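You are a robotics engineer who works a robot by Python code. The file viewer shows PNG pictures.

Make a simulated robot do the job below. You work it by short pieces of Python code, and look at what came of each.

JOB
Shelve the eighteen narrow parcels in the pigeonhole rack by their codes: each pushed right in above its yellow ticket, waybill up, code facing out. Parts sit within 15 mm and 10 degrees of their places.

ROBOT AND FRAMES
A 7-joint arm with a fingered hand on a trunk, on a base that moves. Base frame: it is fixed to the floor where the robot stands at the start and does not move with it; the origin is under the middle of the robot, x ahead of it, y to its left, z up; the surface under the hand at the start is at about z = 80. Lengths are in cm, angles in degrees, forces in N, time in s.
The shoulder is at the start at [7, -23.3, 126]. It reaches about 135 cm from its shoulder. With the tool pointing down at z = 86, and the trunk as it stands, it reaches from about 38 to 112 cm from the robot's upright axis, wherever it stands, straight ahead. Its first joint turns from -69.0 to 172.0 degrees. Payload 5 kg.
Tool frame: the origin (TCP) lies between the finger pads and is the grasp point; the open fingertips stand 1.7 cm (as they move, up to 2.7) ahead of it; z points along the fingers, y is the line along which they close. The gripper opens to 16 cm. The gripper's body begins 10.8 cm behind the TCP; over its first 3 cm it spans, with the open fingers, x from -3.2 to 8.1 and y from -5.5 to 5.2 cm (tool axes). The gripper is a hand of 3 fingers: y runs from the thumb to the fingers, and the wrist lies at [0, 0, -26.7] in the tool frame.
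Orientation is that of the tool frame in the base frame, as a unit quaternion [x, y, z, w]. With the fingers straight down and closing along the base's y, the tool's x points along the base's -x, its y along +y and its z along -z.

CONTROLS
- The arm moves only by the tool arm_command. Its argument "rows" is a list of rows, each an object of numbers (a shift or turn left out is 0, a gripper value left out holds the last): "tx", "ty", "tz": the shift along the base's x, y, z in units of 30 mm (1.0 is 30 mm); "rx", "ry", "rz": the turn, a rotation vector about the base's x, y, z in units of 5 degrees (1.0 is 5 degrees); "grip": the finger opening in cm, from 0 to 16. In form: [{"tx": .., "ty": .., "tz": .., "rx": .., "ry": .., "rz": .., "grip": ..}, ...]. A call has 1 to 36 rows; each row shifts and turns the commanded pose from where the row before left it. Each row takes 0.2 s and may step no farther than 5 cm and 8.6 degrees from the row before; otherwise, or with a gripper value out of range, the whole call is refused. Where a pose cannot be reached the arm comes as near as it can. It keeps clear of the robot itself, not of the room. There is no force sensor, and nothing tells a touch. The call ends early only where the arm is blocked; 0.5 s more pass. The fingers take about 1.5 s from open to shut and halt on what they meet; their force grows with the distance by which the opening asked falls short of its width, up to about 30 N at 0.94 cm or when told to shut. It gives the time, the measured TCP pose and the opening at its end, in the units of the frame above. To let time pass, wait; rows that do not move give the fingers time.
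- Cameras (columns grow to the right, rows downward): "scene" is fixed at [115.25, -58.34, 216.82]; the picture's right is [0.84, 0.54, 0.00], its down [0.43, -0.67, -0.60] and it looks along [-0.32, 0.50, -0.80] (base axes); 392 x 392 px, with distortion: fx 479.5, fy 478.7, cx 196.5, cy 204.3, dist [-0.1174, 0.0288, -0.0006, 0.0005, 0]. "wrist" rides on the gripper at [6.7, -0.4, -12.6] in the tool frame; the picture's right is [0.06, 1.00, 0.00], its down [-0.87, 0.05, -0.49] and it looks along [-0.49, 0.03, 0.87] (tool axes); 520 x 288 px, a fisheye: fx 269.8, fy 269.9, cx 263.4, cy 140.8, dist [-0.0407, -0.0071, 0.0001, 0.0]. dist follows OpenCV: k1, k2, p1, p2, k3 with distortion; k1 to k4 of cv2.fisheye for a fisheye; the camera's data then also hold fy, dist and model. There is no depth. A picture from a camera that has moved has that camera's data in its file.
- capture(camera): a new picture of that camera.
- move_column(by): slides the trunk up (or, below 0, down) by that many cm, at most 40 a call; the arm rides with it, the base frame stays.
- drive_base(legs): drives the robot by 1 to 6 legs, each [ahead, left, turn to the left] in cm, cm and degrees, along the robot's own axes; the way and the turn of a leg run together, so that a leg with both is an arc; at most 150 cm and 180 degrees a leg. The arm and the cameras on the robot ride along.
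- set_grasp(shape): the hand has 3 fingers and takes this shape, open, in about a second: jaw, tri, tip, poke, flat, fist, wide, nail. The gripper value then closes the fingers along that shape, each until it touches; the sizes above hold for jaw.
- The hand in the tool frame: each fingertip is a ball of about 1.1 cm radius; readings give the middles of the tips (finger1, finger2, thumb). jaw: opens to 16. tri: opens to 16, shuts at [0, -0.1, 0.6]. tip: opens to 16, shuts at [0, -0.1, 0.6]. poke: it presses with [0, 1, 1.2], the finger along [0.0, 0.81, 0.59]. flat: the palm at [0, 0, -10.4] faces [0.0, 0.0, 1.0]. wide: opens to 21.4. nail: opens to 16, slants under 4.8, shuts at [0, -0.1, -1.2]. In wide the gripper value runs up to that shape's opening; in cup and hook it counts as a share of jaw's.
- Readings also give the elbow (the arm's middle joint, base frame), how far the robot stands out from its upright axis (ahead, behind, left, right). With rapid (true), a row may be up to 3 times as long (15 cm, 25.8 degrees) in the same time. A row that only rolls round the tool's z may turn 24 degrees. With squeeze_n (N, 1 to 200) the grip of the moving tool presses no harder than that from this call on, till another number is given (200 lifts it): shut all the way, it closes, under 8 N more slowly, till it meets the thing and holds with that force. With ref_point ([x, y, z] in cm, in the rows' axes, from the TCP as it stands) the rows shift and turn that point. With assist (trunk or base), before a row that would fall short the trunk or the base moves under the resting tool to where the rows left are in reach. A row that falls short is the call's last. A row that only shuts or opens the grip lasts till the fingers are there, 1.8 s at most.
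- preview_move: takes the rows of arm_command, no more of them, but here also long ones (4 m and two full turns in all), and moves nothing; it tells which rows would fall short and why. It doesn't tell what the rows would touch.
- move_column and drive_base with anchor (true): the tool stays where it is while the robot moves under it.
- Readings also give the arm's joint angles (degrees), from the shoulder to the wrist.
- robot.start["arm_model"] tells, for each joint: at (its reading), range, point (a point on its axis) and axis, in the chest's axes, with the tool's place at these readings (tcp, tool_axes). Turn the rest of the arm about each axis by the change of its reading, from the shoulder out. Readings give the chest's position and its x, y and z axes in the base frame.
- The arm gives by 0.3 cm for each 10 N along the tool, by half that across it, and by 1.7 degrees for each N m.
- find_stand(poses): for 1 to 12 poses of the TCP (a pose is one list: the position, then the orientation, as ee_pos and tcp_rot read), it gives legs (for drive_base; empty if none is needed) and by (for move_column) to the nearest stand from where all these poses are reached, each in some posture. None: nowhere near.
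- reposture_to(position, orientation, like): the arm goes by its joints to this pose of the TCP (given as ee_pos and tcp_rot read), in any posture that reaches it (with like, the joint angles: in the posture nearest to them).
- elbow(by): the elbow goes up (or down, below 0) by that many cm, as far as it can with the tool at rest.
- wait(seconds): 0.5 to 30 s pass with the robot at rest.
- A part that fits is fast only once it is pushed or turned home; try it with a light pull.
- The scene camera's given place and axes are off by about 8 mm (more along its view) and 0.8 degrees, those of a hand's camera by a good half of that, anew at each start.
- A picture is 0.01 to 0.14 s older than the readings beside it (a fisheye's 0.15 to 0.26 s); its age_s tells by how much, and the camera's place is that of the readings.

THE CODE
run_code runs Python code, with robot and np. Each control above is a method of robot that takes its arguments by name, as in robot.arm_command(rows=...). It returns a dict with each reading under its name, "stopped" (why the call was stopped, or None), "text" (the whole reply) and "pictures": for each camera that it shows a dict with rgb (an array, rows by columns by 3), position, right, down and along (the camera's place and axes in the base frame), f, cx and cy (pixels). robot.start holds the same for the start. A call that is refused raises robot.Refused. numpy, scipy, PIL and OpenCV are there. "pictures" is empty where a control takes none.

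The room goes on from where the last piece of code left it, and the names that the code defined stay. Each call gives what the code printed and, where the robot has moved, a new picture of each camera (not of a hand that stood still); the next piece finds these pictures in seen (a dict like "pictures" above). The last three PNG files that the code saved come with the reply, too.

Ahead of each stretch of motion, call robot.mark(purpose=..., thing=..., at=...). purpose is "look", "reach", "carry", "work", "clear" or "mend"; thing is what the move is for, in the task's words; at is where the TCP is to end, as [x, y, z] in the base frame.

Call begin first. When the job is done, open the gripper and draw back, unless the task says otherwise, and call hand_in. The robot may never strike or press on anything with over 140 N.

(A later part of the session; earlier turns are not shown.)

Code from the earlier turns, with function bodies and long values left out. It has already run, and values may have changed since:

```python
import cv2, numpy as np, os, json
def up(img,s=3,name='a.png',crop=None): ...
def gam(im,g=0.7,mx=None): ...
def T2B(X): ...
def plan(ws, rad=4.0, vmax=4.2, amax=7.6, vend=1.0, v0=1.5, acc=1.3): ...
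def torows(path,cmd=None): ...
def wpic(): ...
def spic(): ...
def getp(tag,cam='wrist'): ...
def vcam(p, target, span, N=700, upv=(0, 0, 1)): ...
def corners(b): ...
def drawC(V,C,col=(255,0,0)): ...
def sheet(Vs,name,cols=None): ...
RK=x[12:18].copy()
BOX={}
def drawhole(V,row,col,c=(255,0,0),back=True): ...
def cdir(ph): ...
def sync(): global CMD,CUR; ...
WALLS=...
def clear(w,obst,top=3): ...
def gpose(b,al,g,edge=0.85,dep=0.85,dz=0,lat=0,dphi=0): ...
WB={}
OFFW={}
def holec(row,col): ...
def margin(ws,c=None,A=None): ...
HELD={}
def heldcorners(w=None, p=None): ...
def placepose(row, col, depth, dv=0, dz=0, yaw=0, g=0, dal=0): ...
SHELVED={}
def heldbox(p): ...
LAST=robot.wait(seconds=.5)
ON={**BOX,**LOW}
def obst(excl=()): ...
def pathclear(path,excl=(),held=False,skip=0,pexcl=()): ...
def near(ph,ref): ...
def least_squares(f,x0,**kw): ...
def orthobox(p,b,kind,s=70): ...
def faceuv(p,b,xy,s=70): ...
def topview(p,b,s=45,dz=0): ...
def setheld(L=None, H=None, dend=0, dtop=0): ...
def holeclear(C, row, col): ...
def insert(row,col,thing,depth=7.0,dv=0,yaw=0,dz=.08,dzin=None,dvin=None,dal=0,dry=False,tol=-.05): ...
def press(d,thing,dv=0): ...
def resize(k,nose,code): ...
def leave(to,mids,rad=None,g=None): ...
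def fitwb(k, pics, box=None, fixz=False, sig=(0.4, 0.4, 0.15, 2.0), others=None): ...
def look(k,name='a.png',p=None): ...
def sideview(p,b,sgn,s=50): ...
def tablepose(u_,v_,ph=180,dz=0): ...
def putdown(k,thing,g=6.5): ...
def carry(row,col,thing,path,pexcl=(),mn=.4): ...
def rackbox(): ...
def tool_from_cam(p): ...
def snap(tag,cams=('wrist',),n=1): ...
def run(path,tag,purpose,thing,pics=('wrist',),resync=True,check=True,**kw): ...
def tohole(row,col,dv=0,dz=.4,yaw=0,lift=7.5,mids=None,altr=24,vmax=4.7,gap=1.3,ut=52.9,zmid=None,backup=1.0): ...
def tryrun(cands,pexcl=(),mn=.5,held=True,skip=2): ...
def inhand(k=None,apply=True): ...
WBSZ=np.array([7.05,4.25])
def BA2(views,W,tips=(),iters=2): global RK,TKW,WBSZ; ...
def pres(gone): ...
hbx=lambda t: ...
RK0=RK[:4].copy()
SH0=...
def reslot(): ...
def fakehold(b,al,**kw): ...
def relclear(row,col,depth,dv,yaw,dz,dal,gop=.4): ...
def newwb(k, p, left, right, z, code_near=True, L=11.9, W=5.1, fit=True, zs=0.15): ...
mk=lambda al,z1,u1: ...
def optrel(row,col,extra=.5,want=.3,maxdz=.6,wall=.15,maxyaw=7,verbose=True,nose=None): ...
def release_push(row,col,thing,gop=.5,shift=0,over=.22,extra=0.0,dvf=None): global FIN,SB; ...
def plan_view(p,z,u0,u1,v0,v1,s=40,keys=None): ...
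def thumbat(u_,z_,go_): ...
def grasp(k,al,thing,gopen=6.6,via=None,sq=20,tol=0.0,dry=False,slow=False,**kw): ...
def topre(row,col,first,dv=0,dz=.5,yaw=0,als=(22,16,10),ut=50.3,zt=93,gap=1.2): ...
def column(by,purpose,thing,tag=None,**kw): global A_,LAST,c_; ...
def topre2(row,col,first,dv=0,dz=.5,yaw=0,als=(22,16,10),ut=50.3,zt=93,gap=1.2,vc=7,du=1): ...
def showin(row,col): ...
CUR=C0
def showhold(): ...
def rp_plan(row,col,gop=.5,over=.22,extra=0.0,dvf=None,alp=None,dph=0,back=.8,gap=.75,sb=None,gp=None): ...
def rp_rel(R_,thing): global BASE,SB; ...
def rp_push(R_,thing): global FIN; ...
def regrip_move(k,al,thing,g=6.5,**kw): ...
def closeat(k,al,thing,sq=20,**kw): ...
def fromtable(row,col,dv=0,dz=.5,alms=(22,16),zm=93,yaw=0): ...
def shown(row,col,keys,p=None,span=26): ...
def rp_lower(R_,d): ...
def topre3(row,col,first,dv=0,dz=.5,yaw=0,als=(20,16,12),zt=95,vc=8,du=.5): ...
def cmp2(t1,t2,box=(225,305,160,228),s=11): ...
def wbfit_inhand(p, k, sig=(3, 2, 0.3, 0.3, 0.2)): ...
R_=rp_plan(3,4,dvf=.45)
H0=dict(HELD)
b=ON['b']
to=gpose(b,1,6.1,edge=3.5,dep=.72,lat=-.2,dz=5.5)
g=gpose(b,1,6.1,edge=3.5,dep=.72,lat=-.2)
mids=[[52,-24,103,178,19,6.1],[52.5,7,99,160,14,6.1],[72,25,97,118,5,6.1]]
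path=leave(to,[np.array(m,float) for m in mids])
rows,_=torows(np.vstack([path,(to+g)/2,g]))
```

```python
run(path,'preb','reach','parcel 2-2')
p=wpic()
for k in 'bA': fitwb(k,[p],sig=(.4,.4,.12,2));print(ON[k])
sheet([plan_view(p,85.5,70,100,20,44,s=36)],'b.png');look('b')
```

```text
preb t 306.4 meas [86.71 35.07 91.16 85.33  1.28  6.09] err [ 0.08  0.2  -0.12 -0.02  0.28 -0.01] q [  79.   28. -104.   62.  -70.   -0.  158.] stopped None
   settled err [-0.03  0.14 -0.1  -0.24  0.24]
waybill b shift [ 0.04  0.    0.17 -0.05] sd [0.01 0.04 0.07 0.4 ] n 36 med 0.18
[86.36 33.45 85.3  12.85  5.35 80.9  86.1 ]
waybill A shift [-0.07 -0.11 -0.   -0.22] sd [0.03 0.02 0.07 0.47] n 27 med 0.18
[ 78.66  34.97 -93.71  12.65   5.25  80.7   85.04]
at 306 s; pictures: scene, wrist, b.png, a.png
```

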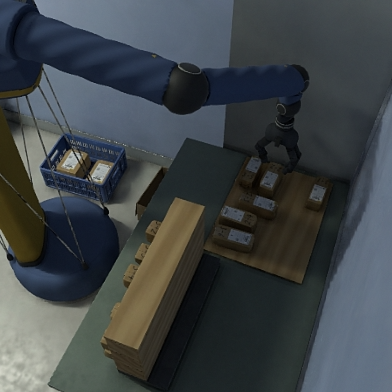

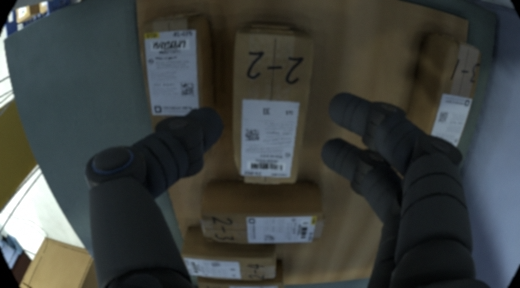

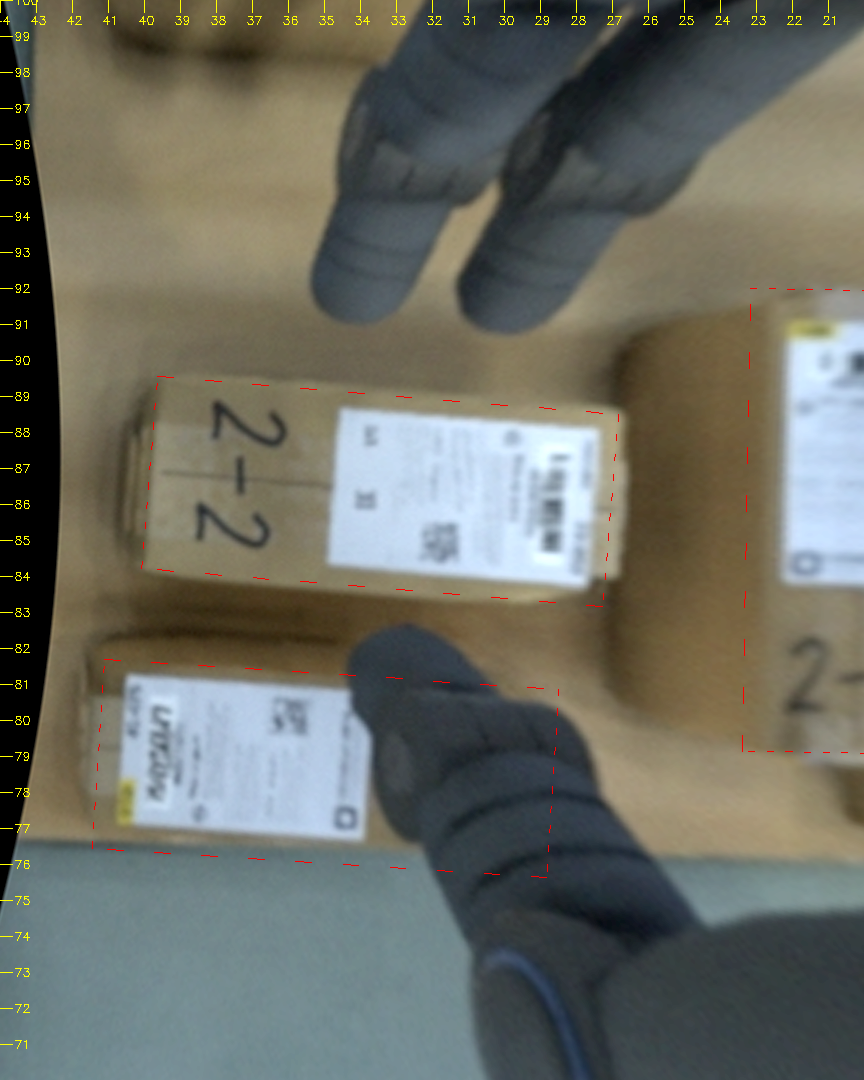

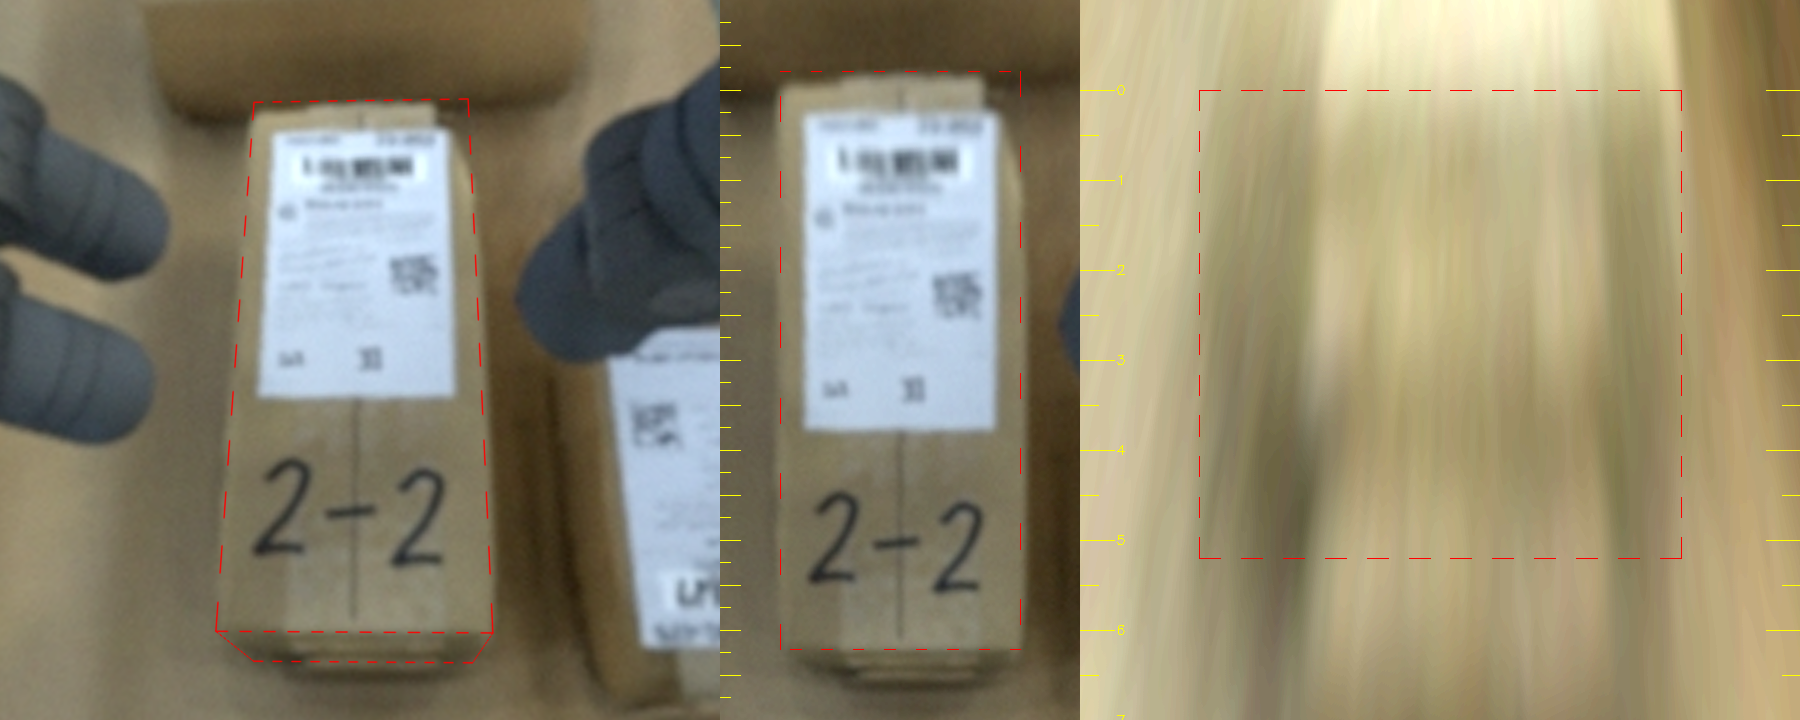

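```python
ON['b'][4]=5.48
for lat in (-.25,-.32,-.4): print(lat,clear(gpose(ON['b'],1,6.4,edge=3.6,dep=.72,lat=lat),obst(),3))
grasp('b',1,'parcel 2-2',gopen=6.4,slow=True,tol=-.05,edge=3.6,dep=.72,lat=-.32);showhold()
```

```text
-0.25 [(0.08, 'A', 'thumb'), (0.21, 'b', 'thumb'), (0.71, 'b', 'front')]
-0.32 [(0.14, 'A', 'thumb'), (0.14, 'b', 'thumb'), (0.78, 'b', 'front')]
-0.4 [(0.06, 'b', 'thumb'), (0.21, 'A', 'thumb'), (0.86, 'b', 'front')]
clearance [('b', (0.14, 'thumb')), ('A', (0.14, 'thumb')), ('shelf', (1.94, 'cam'))]
hb t 310.8 meas [86.97 34.76 86.09 85.26  1.15  5.26] err [ 0.18  0.    0.14 -0.04  0.15  5.26] q [  75.   27. -104.   57.  -66.   -1.  156.] stopped None
   settled err [ 0.07  0.    0.03 -0.09  0.02]
[[1.42, 3.35, 0.62], [-1.54, 3.17, 0.56], [0.0, -4.13, 0.47]]
{'k': 'b', 'al': np.float64(1.022657213005298), 'ax': np.float64(1.3457021379590006), 'lat': 0.0, 'dz': np.float64(-5.076357078290613), 'L': np.float64(12.85), 'W': 5.31, 'H': np.float64(5.195424494595713), 'pitch': 0.0, 'dphi': 0.0} lat before 0.38783058180322316
at 311 s; pictures: scene, wrist, a.png
```

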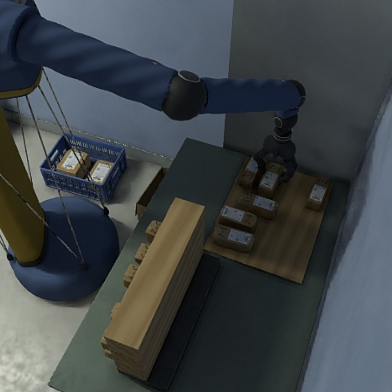

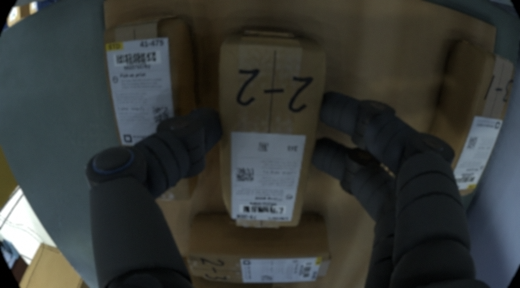

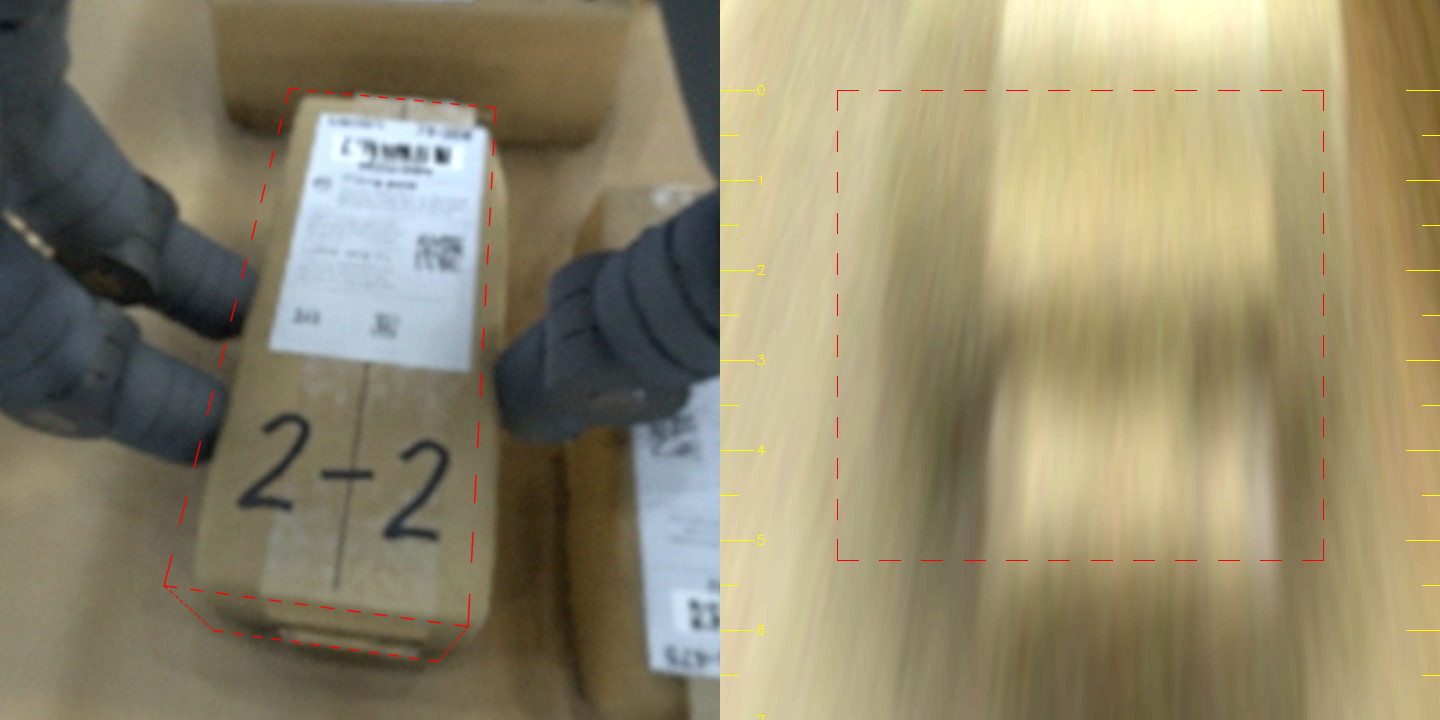

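```python
tp=tablepose(62,30,180,dz=.03);g=CUR.copy()
ws=[CUR,np.r_[g[:2],g[2]+7.5,g[3:]],[74,31,93.5,138,1,0],np.r_[tp[:2],tp[2]+6.5,180,tp[4],0],tp]
path=plan(ws,rad=[3,8,3.5],vmax=4.2,amax=7.8,vend=.4,v0=1.0,acc=1.0);path[:,5]=0
print(len(path),pathclear(path[2:],held=True,pexcl=('table',)))
run(path,'dnb','carry','parcel 2-2');print(LAST['fingertips']);showhold()
```

```text
clearance [('shelf', (2.23, 'cam')), ('A', (2.5, 'parcel')), ('e', (2.59, 'parcel')), ('board', (2.92, 'parcel')), ('table', (3.4, 'rear'))]
19 2.23
dnb t 314.9 meas [ 60.59  29.97  85.29 180.25   0.7    5.29] err [-0.06 -0.03  0.08  0.25 -0.33  5.29] q [  80.   36. -118.  101.  -58.  -15.   92.] stopped None
   settled err [ 0.03  0.18  0.09  0.22 -0.28]
[[1.42, 3.35, 0.62], [-1.54, 3.17, 0.56], [0.0, -4.13, 0.47]]
at 315 s; pictures: scene, wrist, a.png
```

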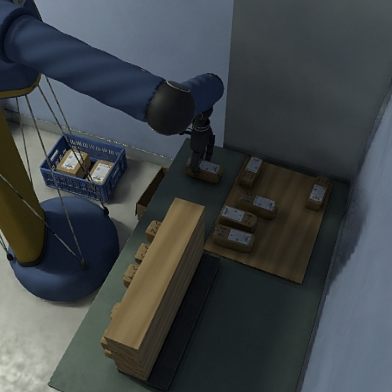

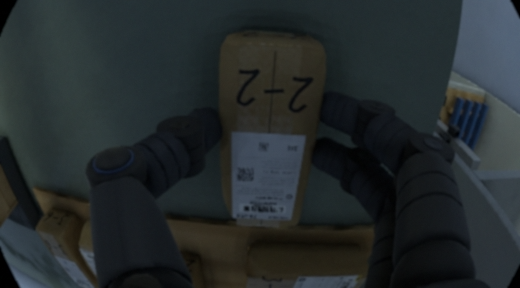

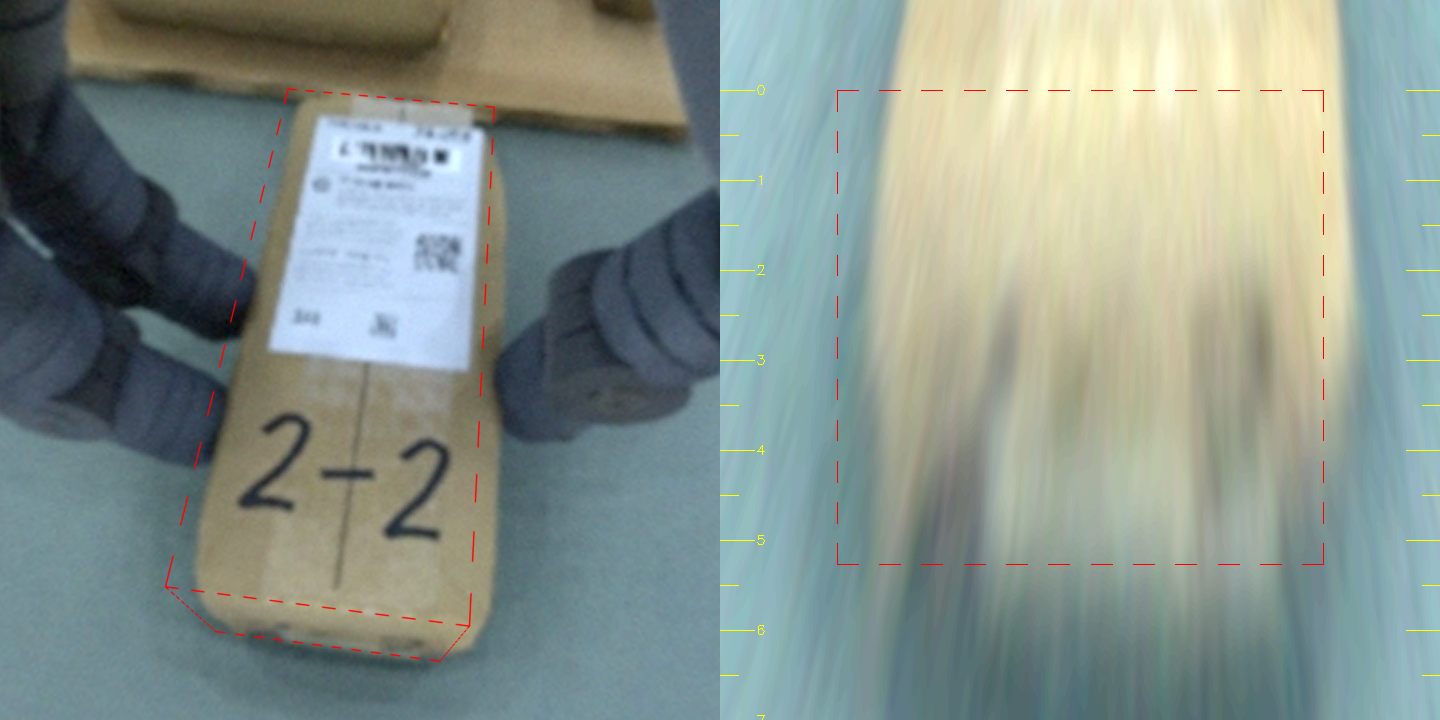

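```python
HELD['lat']=.39
hb=heldbox(wpic());hb[3:5]-=.4;hb[2]=near(hb[2],180);hb[5]=80.05;hb[6]=hb[5]+5.15;hb[4]=5.48;ON['b']=hb;BOX['b']=hb
WB['b']=np.array([*(hb[:2]-OFFW['b']*cdir(hb[2])[:2]),hb[6],hb[2],*WBSZ]);print(hb)
a=CUR.copy();a[2]-=.18;a[5]=0;o_=a.copy();o_[5]=7.2
run(np.array([a,o_]),'relb','clear','parcel 2-2');fitwb('b',[wpic()],sig=(.4,.4,.2,2));print(ON['b'])
ON['A'][2]=near(ON['A'][2],267);WB['A'][3]=near(WB['A'][3],267)
to=gpose(ON['A'],22,6.6,dz=5.5);g=gpose(ON['A'],22,6.6)
up_=CUR.copy();up_[2]+=5;up_[3]+=2
path=plan([CUR,up_,[70,29,92.5,225,12,7],to],rad=[2.5,6],vmax=4.5,amax=8.3,v0=1.2);print(len(path),pathclear(path))
rows,_=torows(np.vstack([path,(to+g)/2,g]));print(robot.preview_move(rows=rows)['text'][:300])
run(path,'preA','reach','parcel 3-5')
fitwb('A',[wpic()],sig=(.4,.4,.15,2));print(ON['A']);look('A')
```

```text
[ 62.02  29.8  180.22  12.85   5.48  80.05  85.2 ]
relb t 316.2 meas [ 60.59  30.06  85.17 180.26   0.71   7.14] err [-0.1  -0.12  0.05  0.04 -0.03 -0.06] q [  80.   36. -118.  101.  -58.  -16.   92.] stopped None
   settled err [ 0.06 -0.18  0.03 -0.04 -0.04]
waybill b shift [ 0.18 -0.12  0.13 -0.29] sd [0.03 0.01 0.04 0.32] n 34 med 0.19
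[ 62.21  29.68 179.93  12.85   5.48  80.05  85.33]
clearance [('b', (0.54, 'thumb')), ('A', (2.86, 'rear'))]
15 0.54
every row is in reach
fingertips at the last pose, as now bent (base frame): [[66.0, 44.3, 83.0], [65.7, 47.0, 84.1], [75.1, 46.9, 83.7]]
preA t 319.6 meas [ 78.42  30.72  89.5  266.41  22.38   6.66] err [ 0.04  0.05 -0.19  0.12  0.38  0.06] q [  84.   46. -122.   90.  -33.    1.  -14.] stopped None
   settled err [-0.03  0.22  0.03  0.13  0.31]
waybill A shift [0.05 0.21 0.03 0.28] sd [0.01 0.08 0.07 0.45] n 36 med 0.2
[ 78.72  35.18 266.57  12.65   5.25  80.7   85.07]
at 320 s; pictures: scene, wrist, a.png
```

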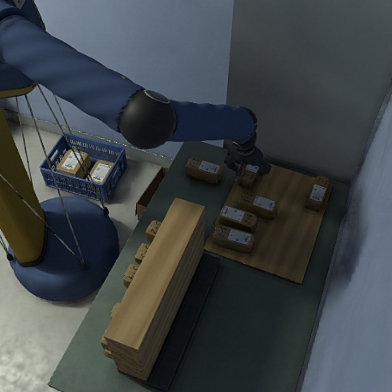

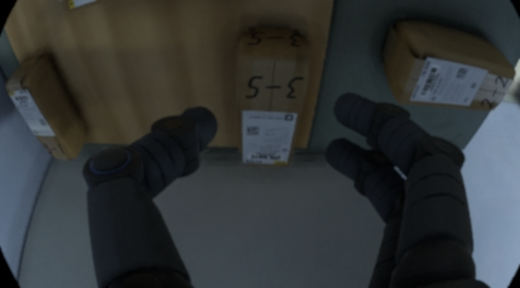

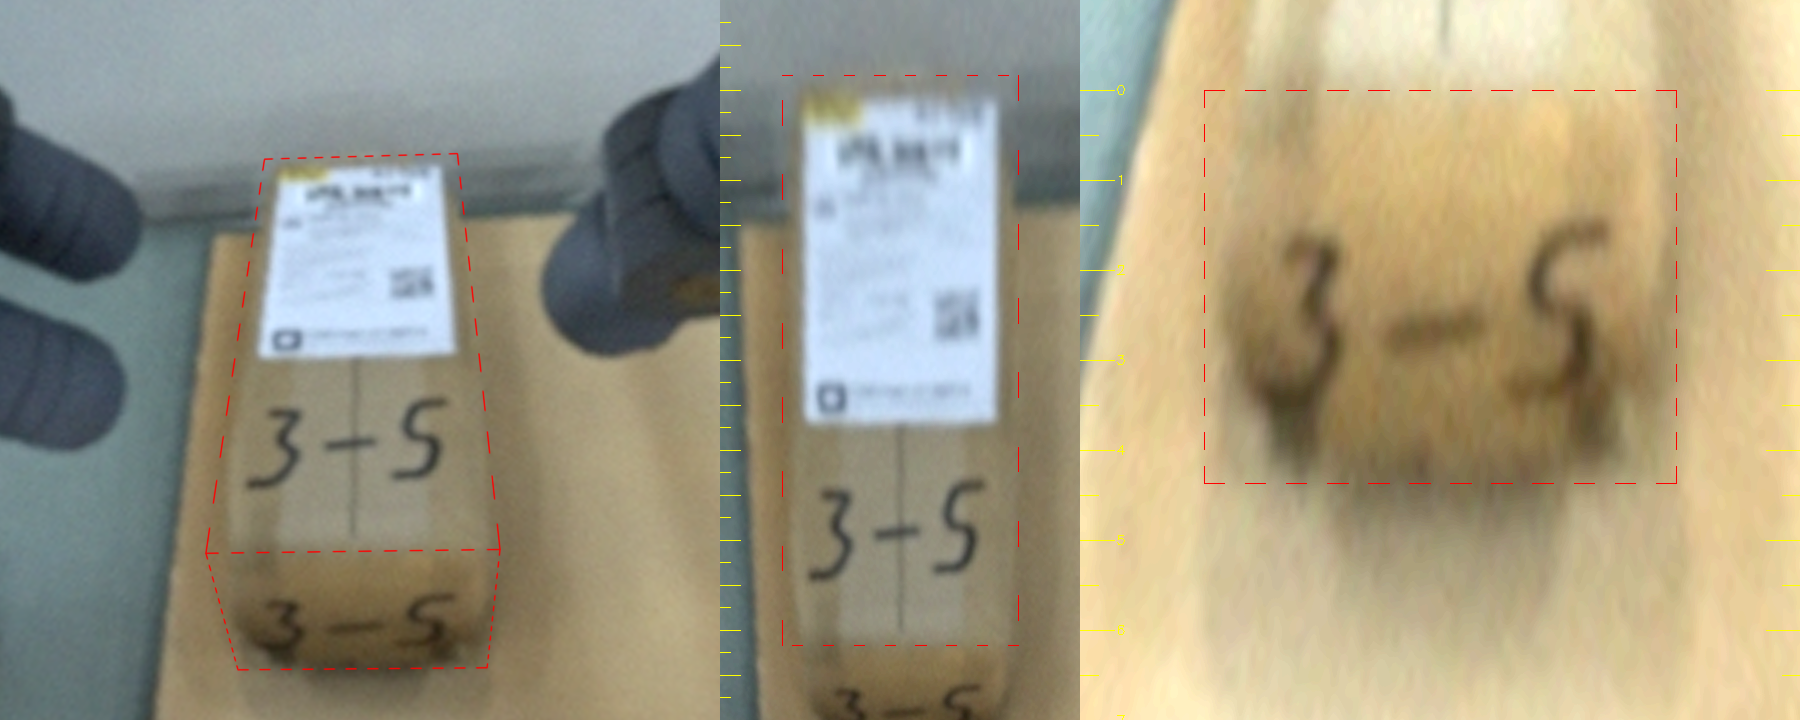

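```python
ON['A'][4]=5.1;ON['A'][5]=80.87;resize('A',.1,0)
grasp('A',22,'parcel 3-5',gopen=6.5,edge=.95,dep=.88);showhold()
g=CUR.copy();pre=placepose(3,5,-1.2,-.05,.5,0);pre[3]=near(pre[3],180);u1=49.3
cands=[]
for phm,alm,zm in ((188,16,100),(186,14,99),(184,10,99)):
    ws=[CUR,[g[0]-.5,g[1]-1,g[2]+8,g[3]-5,22,0],[65,21,97,225,18,0],[u1+2,9,zm,phm,alm,0],[u1,-6,zm+1.5,181,alm,0],[u1,pre[1]+.3,pre[2]+.1,pre[3],pre[4]-1,0],pre]
    cands.append(plan(ws,rad=[3,9,7,7,2],vmax=4.7,amax=8.3))
path=tryrun(cands,mn=1.1);print(len(path))
```

```text
clearance [('A', (0.7, 'rear'))]
hA t 322.1 meas [ 78.49  30.75  84.08 266.27  22.16   4.63] err [ 0.02 -0.23 -0.11 -0.29  0.16  4.63] q [  80.   44. -121.   85.  -30.    2.  -16.] stopped None
   settled err [-0.   -0.05 -0.03 -0.27  0.15]
[[1.54, 3.43, 0.63], [-1.46, 3.41, 0.65], [0.06, -3.4, 0.55]]
{'k': 'A', 'al': np.float64(22.153869730540915), 'ax': np.float64(4.304185124047749), 'lat': 0.0, 'dz': np.float64(-3.283644209521583), 'L': np.float64(12.75), 'W': 4.68, 'H': np.float64(4.201539901064152), 'pitch': 0.0, 'dphi': 0.0} lat before -0.018845685302544463
clearance [('rack', (1.2, 'parcel')), ('2-1', (1.61, 'parcel')), ('3-4', (1.77, 'parcel')), ('3-2', (1.79, 'parcel')), ('3-3', (2.06, 'parcel'))]
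24 every row is in reach
fingertips at the last pose, as now bent (base frame): [[58.3, -22.4, 103.5], [61.0, -21.8, 104.7], [61.0, -28.8, 104.2]]
24
at 322 s; pictures: scene, wrist, a.png
```

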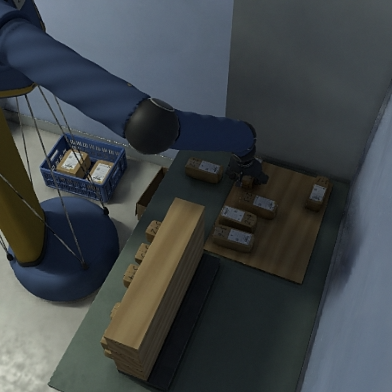

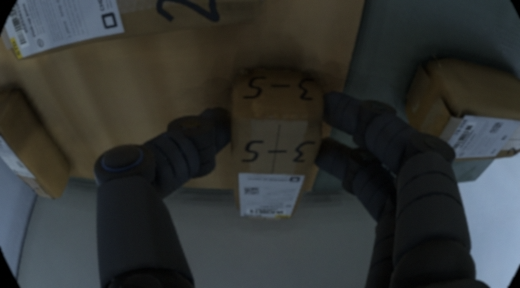

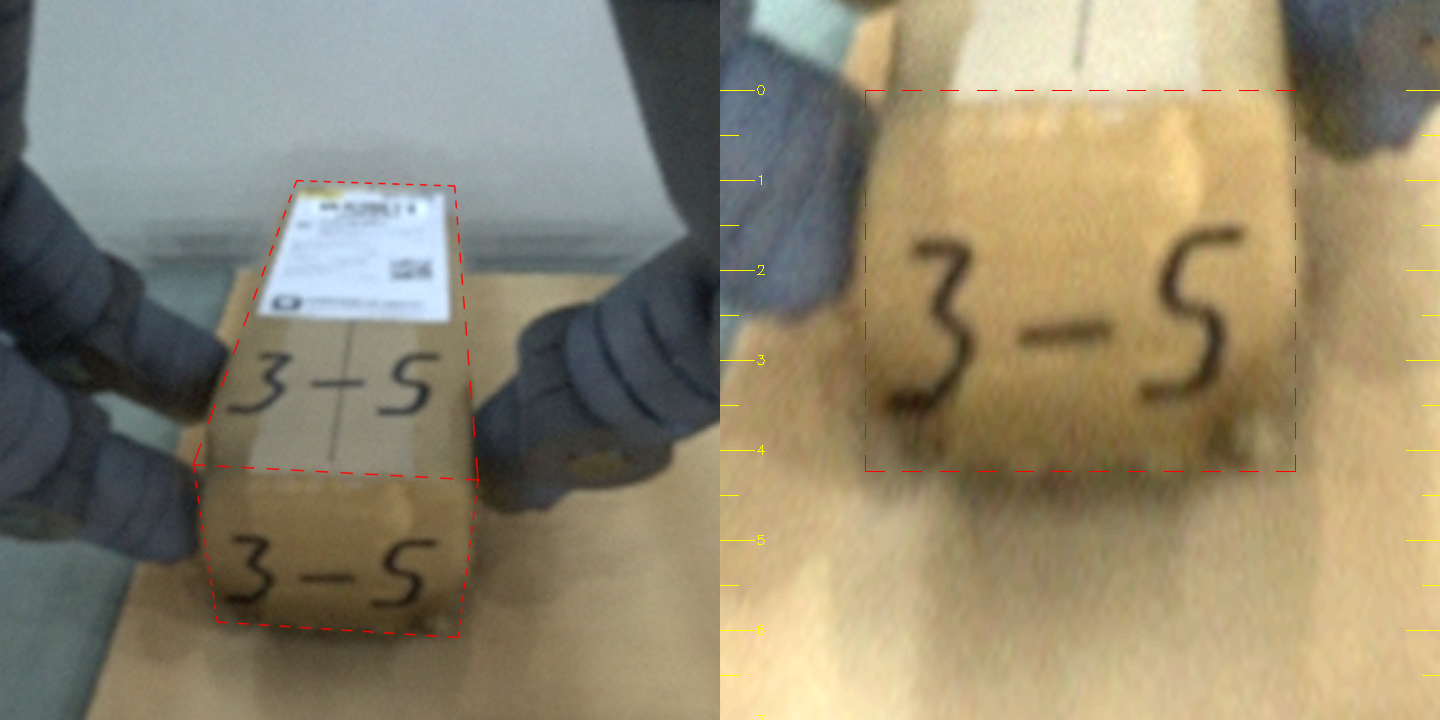

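```python
carry(3,5,'parcel 3-5',path);H1=dict(HELD);inhand();HELD['W']=4.92
def chk(row,col,keys):
    p=wpic();V=vcam(p,T2B(holec(row,col)+[0,0,4]),20,1100)
    for c_n in (col-1,col,col+1):
        if 1<=c_n<=6: drawhole(V,row,c_n,(0,255,255),False)
    drawC(V,heldcorners(p=p))
    for k in keys: drawC(V,corners(SHELVED[k]))
    sheet([V['rgb'][200:1000]],'b.png')
rackbox();reslot();chk(3,5,('3-4',))
o=optrel(3,5,extra=.55,nose=.55,wall=.25,want=.35)
```

```text
24 rows
clearance [('rack', (1.2, 'parcel')), ('2-1', (1.61, 'parcel')), ('3-4', (1.77, 'parcel')), ('3-2', (1.79, 'parcel')), ('3-3', (2.06, 'parcel'))]
piA t 328.2 meas [ 53.63 -37.22 104.63 180.44  22.24   4.62] err [ 0.   -0.12 -0.12  0.11  0.08  4.62] q [  84.  126. -112.  127.  -45.  -22.   20.] stopped None
   settled err [ 0.09 -0.13 -0.21  0.14  0.14]
[[1.54, 3.43, 0.63], [-1.46, 3.41, 0.65], [0.06, -3.4, 0.55]]
too few tickets 1
at grip: waybill along/lat/z/yaw [ 0.02 -0.04 -0.02 -0.2 ] size [6.89 4.21] edges [8 8 8 8]
since grip: nose-down, yaw, dx,dy,dz [-0.5  -0.31  0.01  0.02 -0.07] edges [8 8 7 8]
in hand: yaw -0.23 lat at TCP 0.08 waybill centre [6.37 0.06 0.88] model top 0.92 model centre 6.38
3-5 depth 6.92 dv,yaw,dz,dal [-0.46  6.52  0.06 -0.03] nose 0.49 clear {'3-4': 0.35} gaps [0.58 0.42 0.06 1.75]
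at 328 s; pictures: scene, wrist, a.png, b.png
```

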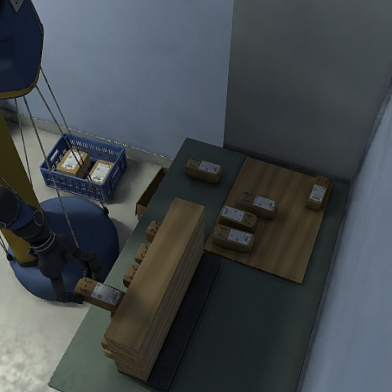

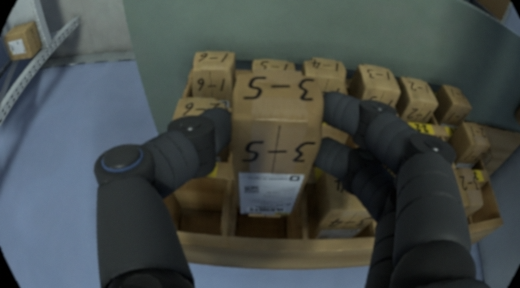

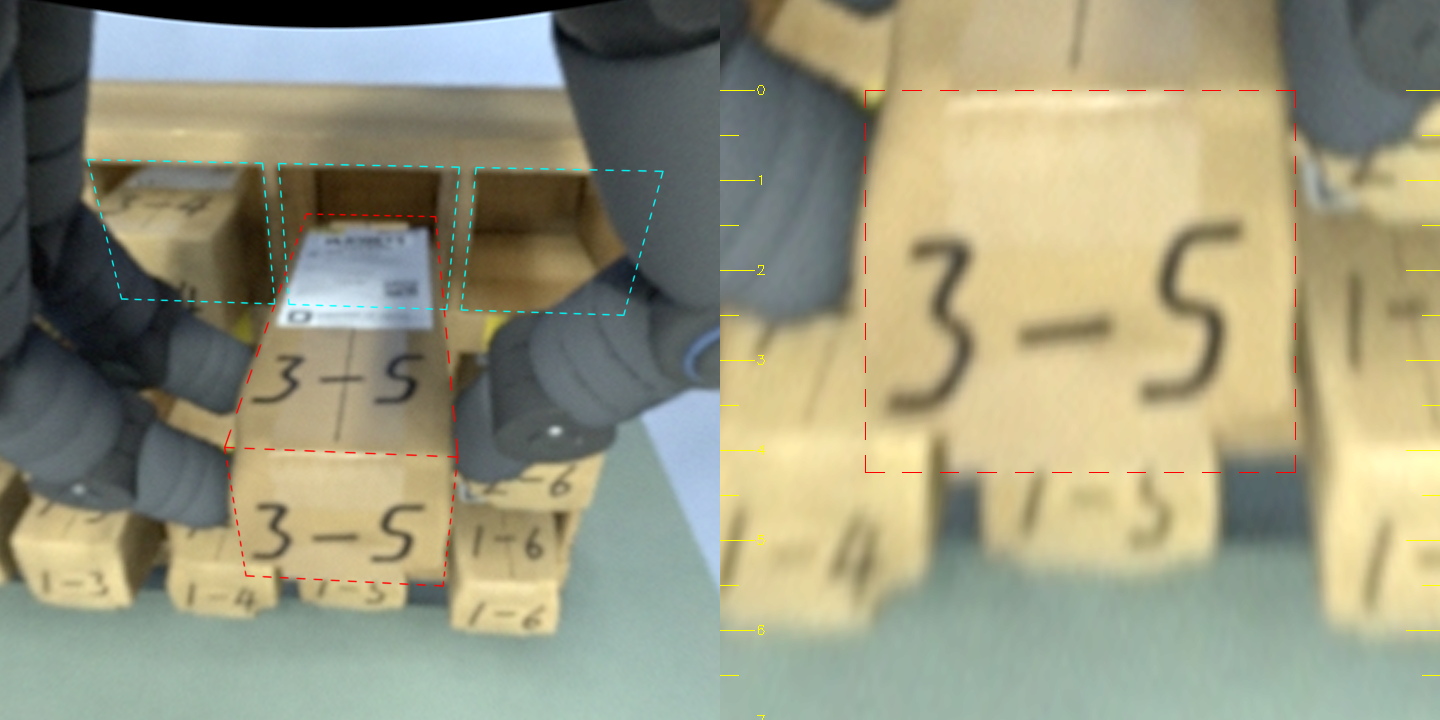

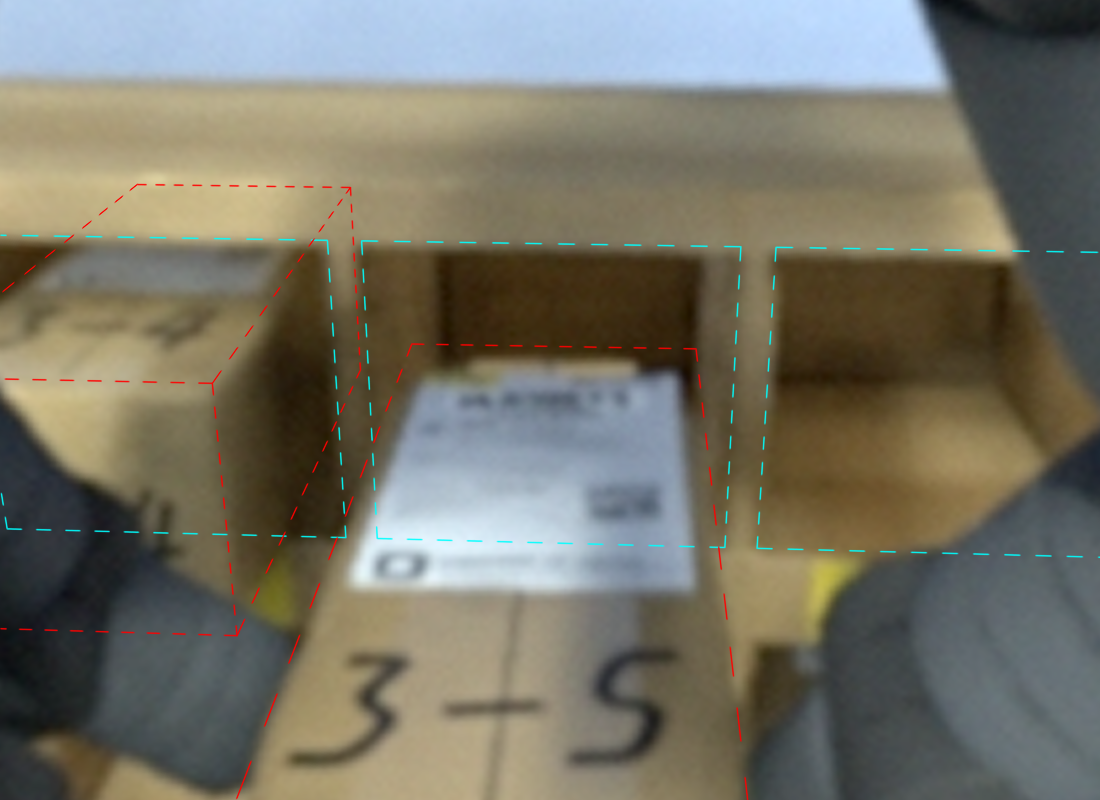

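```python
RK[2]-=.15;HELD.update(pitch=.8,dz=-3.31);s=list(SH0['3-4']);s[5]=.35;SH0['3-4']=tuple(s);rackbox();reslot()
o=optrel(3,5,extra=.55,nose=.5,wall=.25,want=.35);o['dz']=max(o['dz'],.15);o['dal']=max(o['dal'],-1)
insert(3,5,'parcel 3-5',**o);showin(3,5)
R_=rp_plan(3,5,dvf=.55)
```

```text
3-5 depth 6.92 dv,yaw,dz,dal [-0.56  6.85  0.05 -0.03] nose 0.44 clear {'3-4': 0.35} gaps [0.64 0.32 0.05 1.77]
hole gaps L,R,floor,ceil [0.64 0.32 0.15 1.27]
clearance [('3-4', (0.53, 'front')), ('rack', (1.45, 'front')), ('2-5', (3.31, 'parcel')), ('2-6', (3.61, 'parcel'))]
open [(0.37, '3-4', 'front'), (1.48, 'rack', 'front'), (1.92, 'rack', 'thumb'), (2.03, '3-4', 'rear')]
inA t 330.8 meas [ 61.64 -38.05 104.4  187.41  22.76   4.62] err [-0.16  0.05  0.12 -0.   -0.16  4.62] q [  85.  120. -110.  119.  -45.  -16.   13.] stopped None
   settled err [-0.09 -0.02  0.19 -0.08 -0.16]
depth 6.79 yaw 6.8 final dv 0.55 back (0.17, 'own', 'front') push (3.02, '3-4', 'front') 7 6
at 331 s; pictures: scene, wrist, a.png
```

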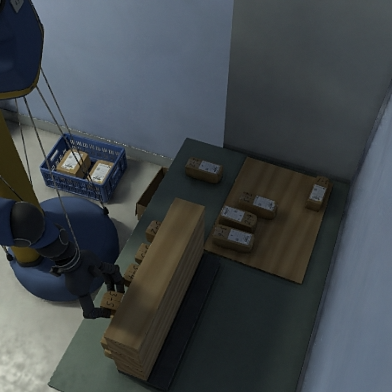

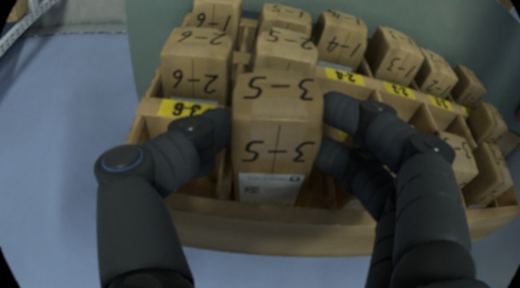

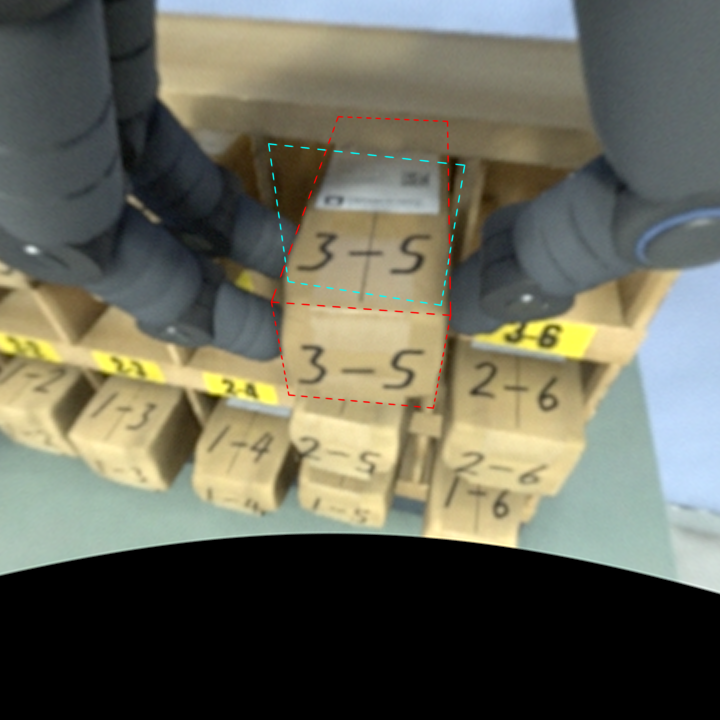

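```python
RK[2]+=.12;rackbox();reslot();R_=rp_plan(3,5,dvf=.58);rp_rel(R_,'parcel 3-5');rp_push(R_,'parcel 3-5')
```

```text
depth 6.79 yaw 6.8 final dv 0.58 back (0.17, 'own', 'front') push (3.0, '3-4', 'front') 7 6
relA t 333.7 meas [ 55.98 -42.22 103.11 180.22  22.71   5.48] err [-0.22 -0.1   0.1  -0.11 -0.21  0.06] q [  85.  126. -114.  120.  -42.  -18.   14.] stopped None
   settled err [-0.12 -0.16  0.13 -0.04 -0.04]
puA t 335.4 meas [ 58.33 -40.25 103.08 180.58  22.72   5.33] err [-0.35 -0.12  0.07  0.25 -0.21 -0.09] q [  86.  122. -114.  120.  -43.  -20.   17.] stopped None
   settled err [-0.22 -0.14  0.03  0.25 -0.26]
give [-0.1   0.02 -0.09  0.3  -0.22] [[1.47, 3.68, 0.61], [-1.52, 3.52, 0.63], [0.04, -3.93, 0.5]]
at 335 s; pictures: scene, wrist, a.png
```

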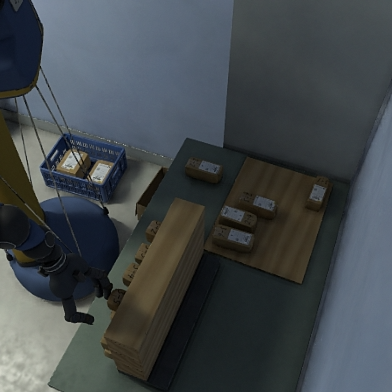

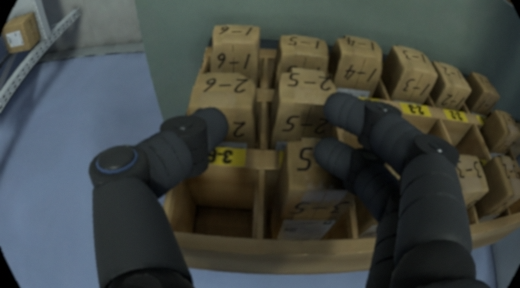

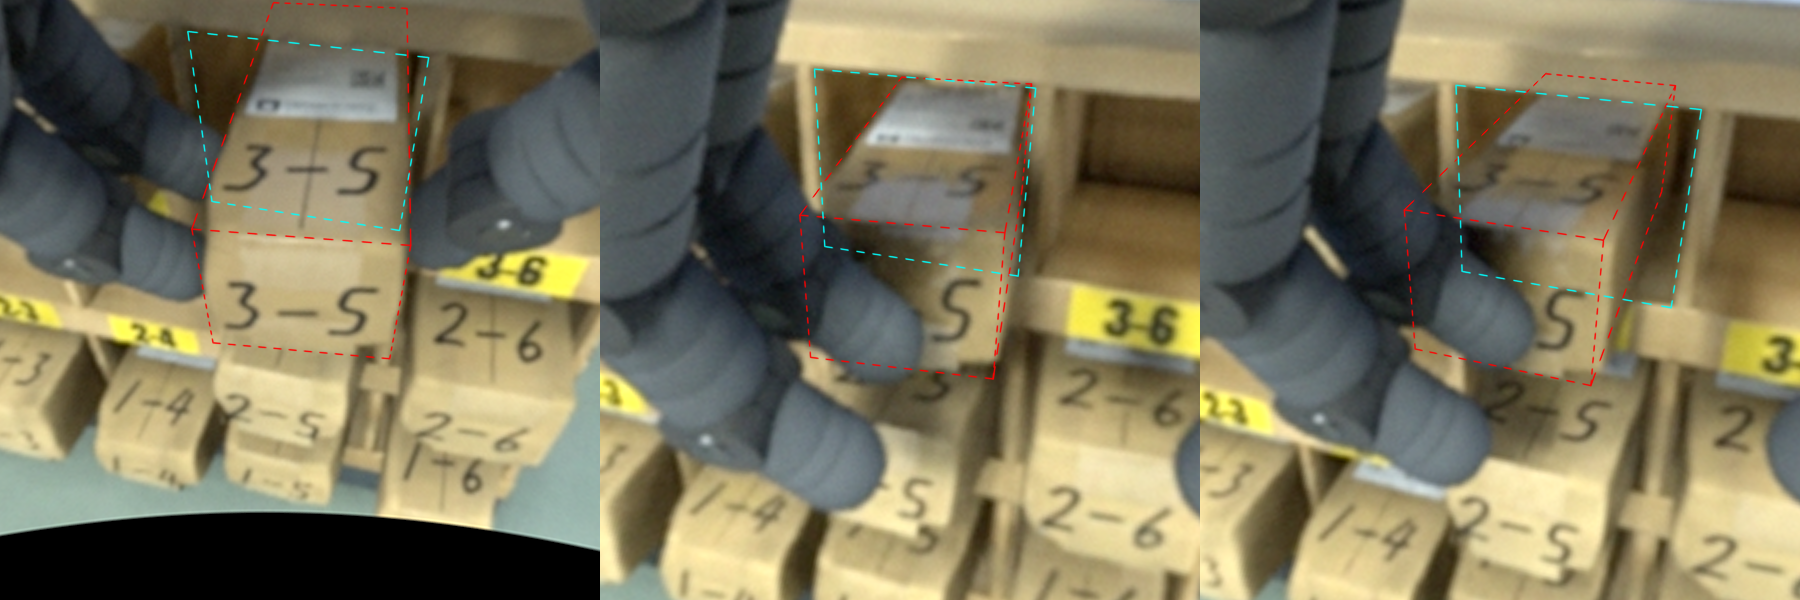

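```python
s=list(SH0['3-5']);s[5]=.38;SH0['3-5']=tuple(s)
RK[:4]=RK0;rackbox();reslot();sync();print(WALLS)
fitwb('G',[getp('preH'),getp('hH')],sig=(.4,.4,.2,2));print(ON['G'])
H0=dict(HELD)
for al in (10,14,18,22):
    print(al,clear(gpose(ON['h'],al,5.9,dep=.75,lat=-.25),obst(('h',))),clear(gpose(ON['h'],al,5.9,dz=5.5,lat=-.25),obst(('h',)),1))
    fakehold(ON['h'],al,dep=.75);optrel(3,6,extra=.55,wall=.2,want=.35)
HELD.clear();HELD.update(H0)
sheet([plan_view(spic(),85.6,70,95,-6,28,s=28),plan_view(getp('preb'),85.6,70,95,-6,28,s=28)],'a.png')
```

```text
{'shelf': array([ 90. ,  51.2,   0. ,  53. ,  10. ,   0. , 200. ]), 'wall': array([119.7,   0. ,   0. ,  10. , 200. ,   0. , 200. ]), 'board': array([90. , 21. ,  0. , 33.5, 45. , 70. , 80.9]), 'table': array([ 81. ,  -7. ,   0. ,  66. , 106. ,  70. ,  80.1]), 'rack': array([ 69.99, -26.01,   0.33,   9.1 ,  44.6 ,  80.  , 107.9 ])}
waybill G shift [-0.13 -0.06 -0.04  0.01] sd [0.09 0.04 0.1  0.69] n 30 med 0.34
[81.04 12.5  -1.72 11.65  5.25 80.7  86.27]
10 [(-0.64, 'G', 'front'), (-0.52, 'G', 'rear'), (2.19, 'rack', 'thumb')] [(2.19, 'rack', 'thumb')]
3-6 depth 6.95 dv,yaw,dz,dal [-0.31  0.12  0.05 -0.07] nose -0.3 clear {'3-5': 0.35, 'rack': 0.95} gaps [1.1  0.49 0.04 1.27]
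14 [(-0.64, 'G', 'front'), (-0.63, 'G', 'rear'), (1.78, 'rack', 'thumb')] [(1.78, 'rack', 'thumb')]
3-6 depth 6.95 dv,yaw,dz,dal [-0.32  0.31  0.05  0.01] nose -0.27 clear {'3-5': 0.35} gaps [1.08 0.48 0.05 1.27]
18 [(-0.65, 'G', 'rear'), (-0.64, 'G', 'front'), (1.38, 'rack', 'thumb')] [(1.38, 'rack', 'thumb')]
3-6 depth 6.95 dv,yaw,dz,dal [-0.33  0.24  0.05 -0.04] nose -0.3 clear {'3-5': 0.35} gaps [1.1  0.47 0.05 1.27]
22 [(-0.82, 'G', 'rear'), (-0.63, 'G', 'front'), (1.0, 'rack', 'thumb')] [(1.0, 'rack', 'thumb')]
3-6 depth 6.95 dv,yaw,dz,dal [-0.35  0.08  0.05 -0.02] nose -0.34 clear {'3-5': 0.35} gaps [1.14 0.45 0.05 1.27]
at 335 s; pictures: a.png
```

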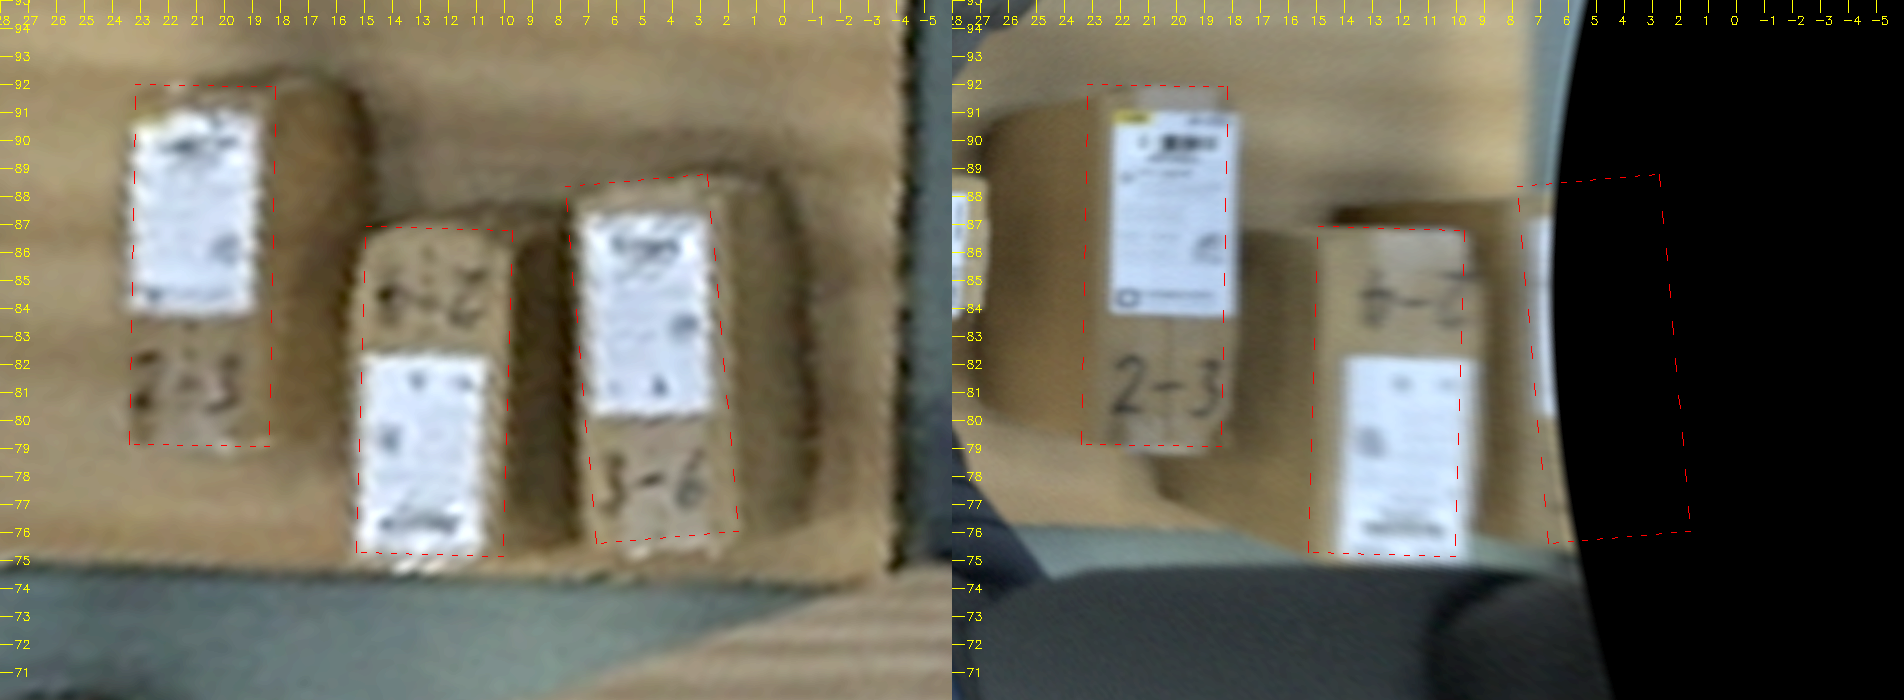

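```python
ON['h'][:]=[81.9,4.6,182.5,12.85,5.1,80.9,85.6];OFFW['h']=1.975;BOX['h']=ON['h']
WB['h']=np.array([*(ON['h'][:2]-OFFW['h']*cdir(182.5)[:2]),85.6,182.5,*WBSZ])
to=gpose(ON['h'],13,6.0,dep=.75,lat=.3,dz=5.8);g=gpose(ON['h'],13,6.0,dep=.75,lat=.3)
c=[]
for v2 in (10,12):
    mids=[[52,-30,103,180,20,6],[52.5,v2,98,180,15,6],[70,v2-1,95,182,13,6]]
    c.append(leave(to,[np.array(m,float) for m in mids]))
path=tryrun(c,mn=1.4,held=False,skip=1)
run(path,'preh','reach','parcel 3-6')
p=wpic();up(gam(p['rgb'][::-1,::-1]),3,'w.png')
fitwb('h',[p],sig=(.6,.6,.3,3));print(ON['h']);fitwb('G',[p],sig=(.3,.3,.15,1.5));print(ON['G']);look('h')
```

```text
clearance [('rack', (0.76, 'thumb')), ('3-5', (1.76, 'front')), ('2-1', (2.14, 'thumb')), ('3-4', (4.18, 'front')), ('3-3', (6.97, 'front'))]
clearance [('rack', (0.91, 'thumb')), ('3-5', (1.78, 'front')), ('2-1', (2.28, 'thumb')), ('G', (3.99, 'rear')), ('3-4', (4.15, 'front'))]
Traceback (most recent call last):
  File "code162", line 8, in <module>
    path=tryrun(c,mn=1.4,held=False,skip=1)
  File "code70", line 10, in tryrun
    raise RuntimeError('no candidate')
RuntimeError: no candidate
at 335 s; pictures: none, as the robot has not moved
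```

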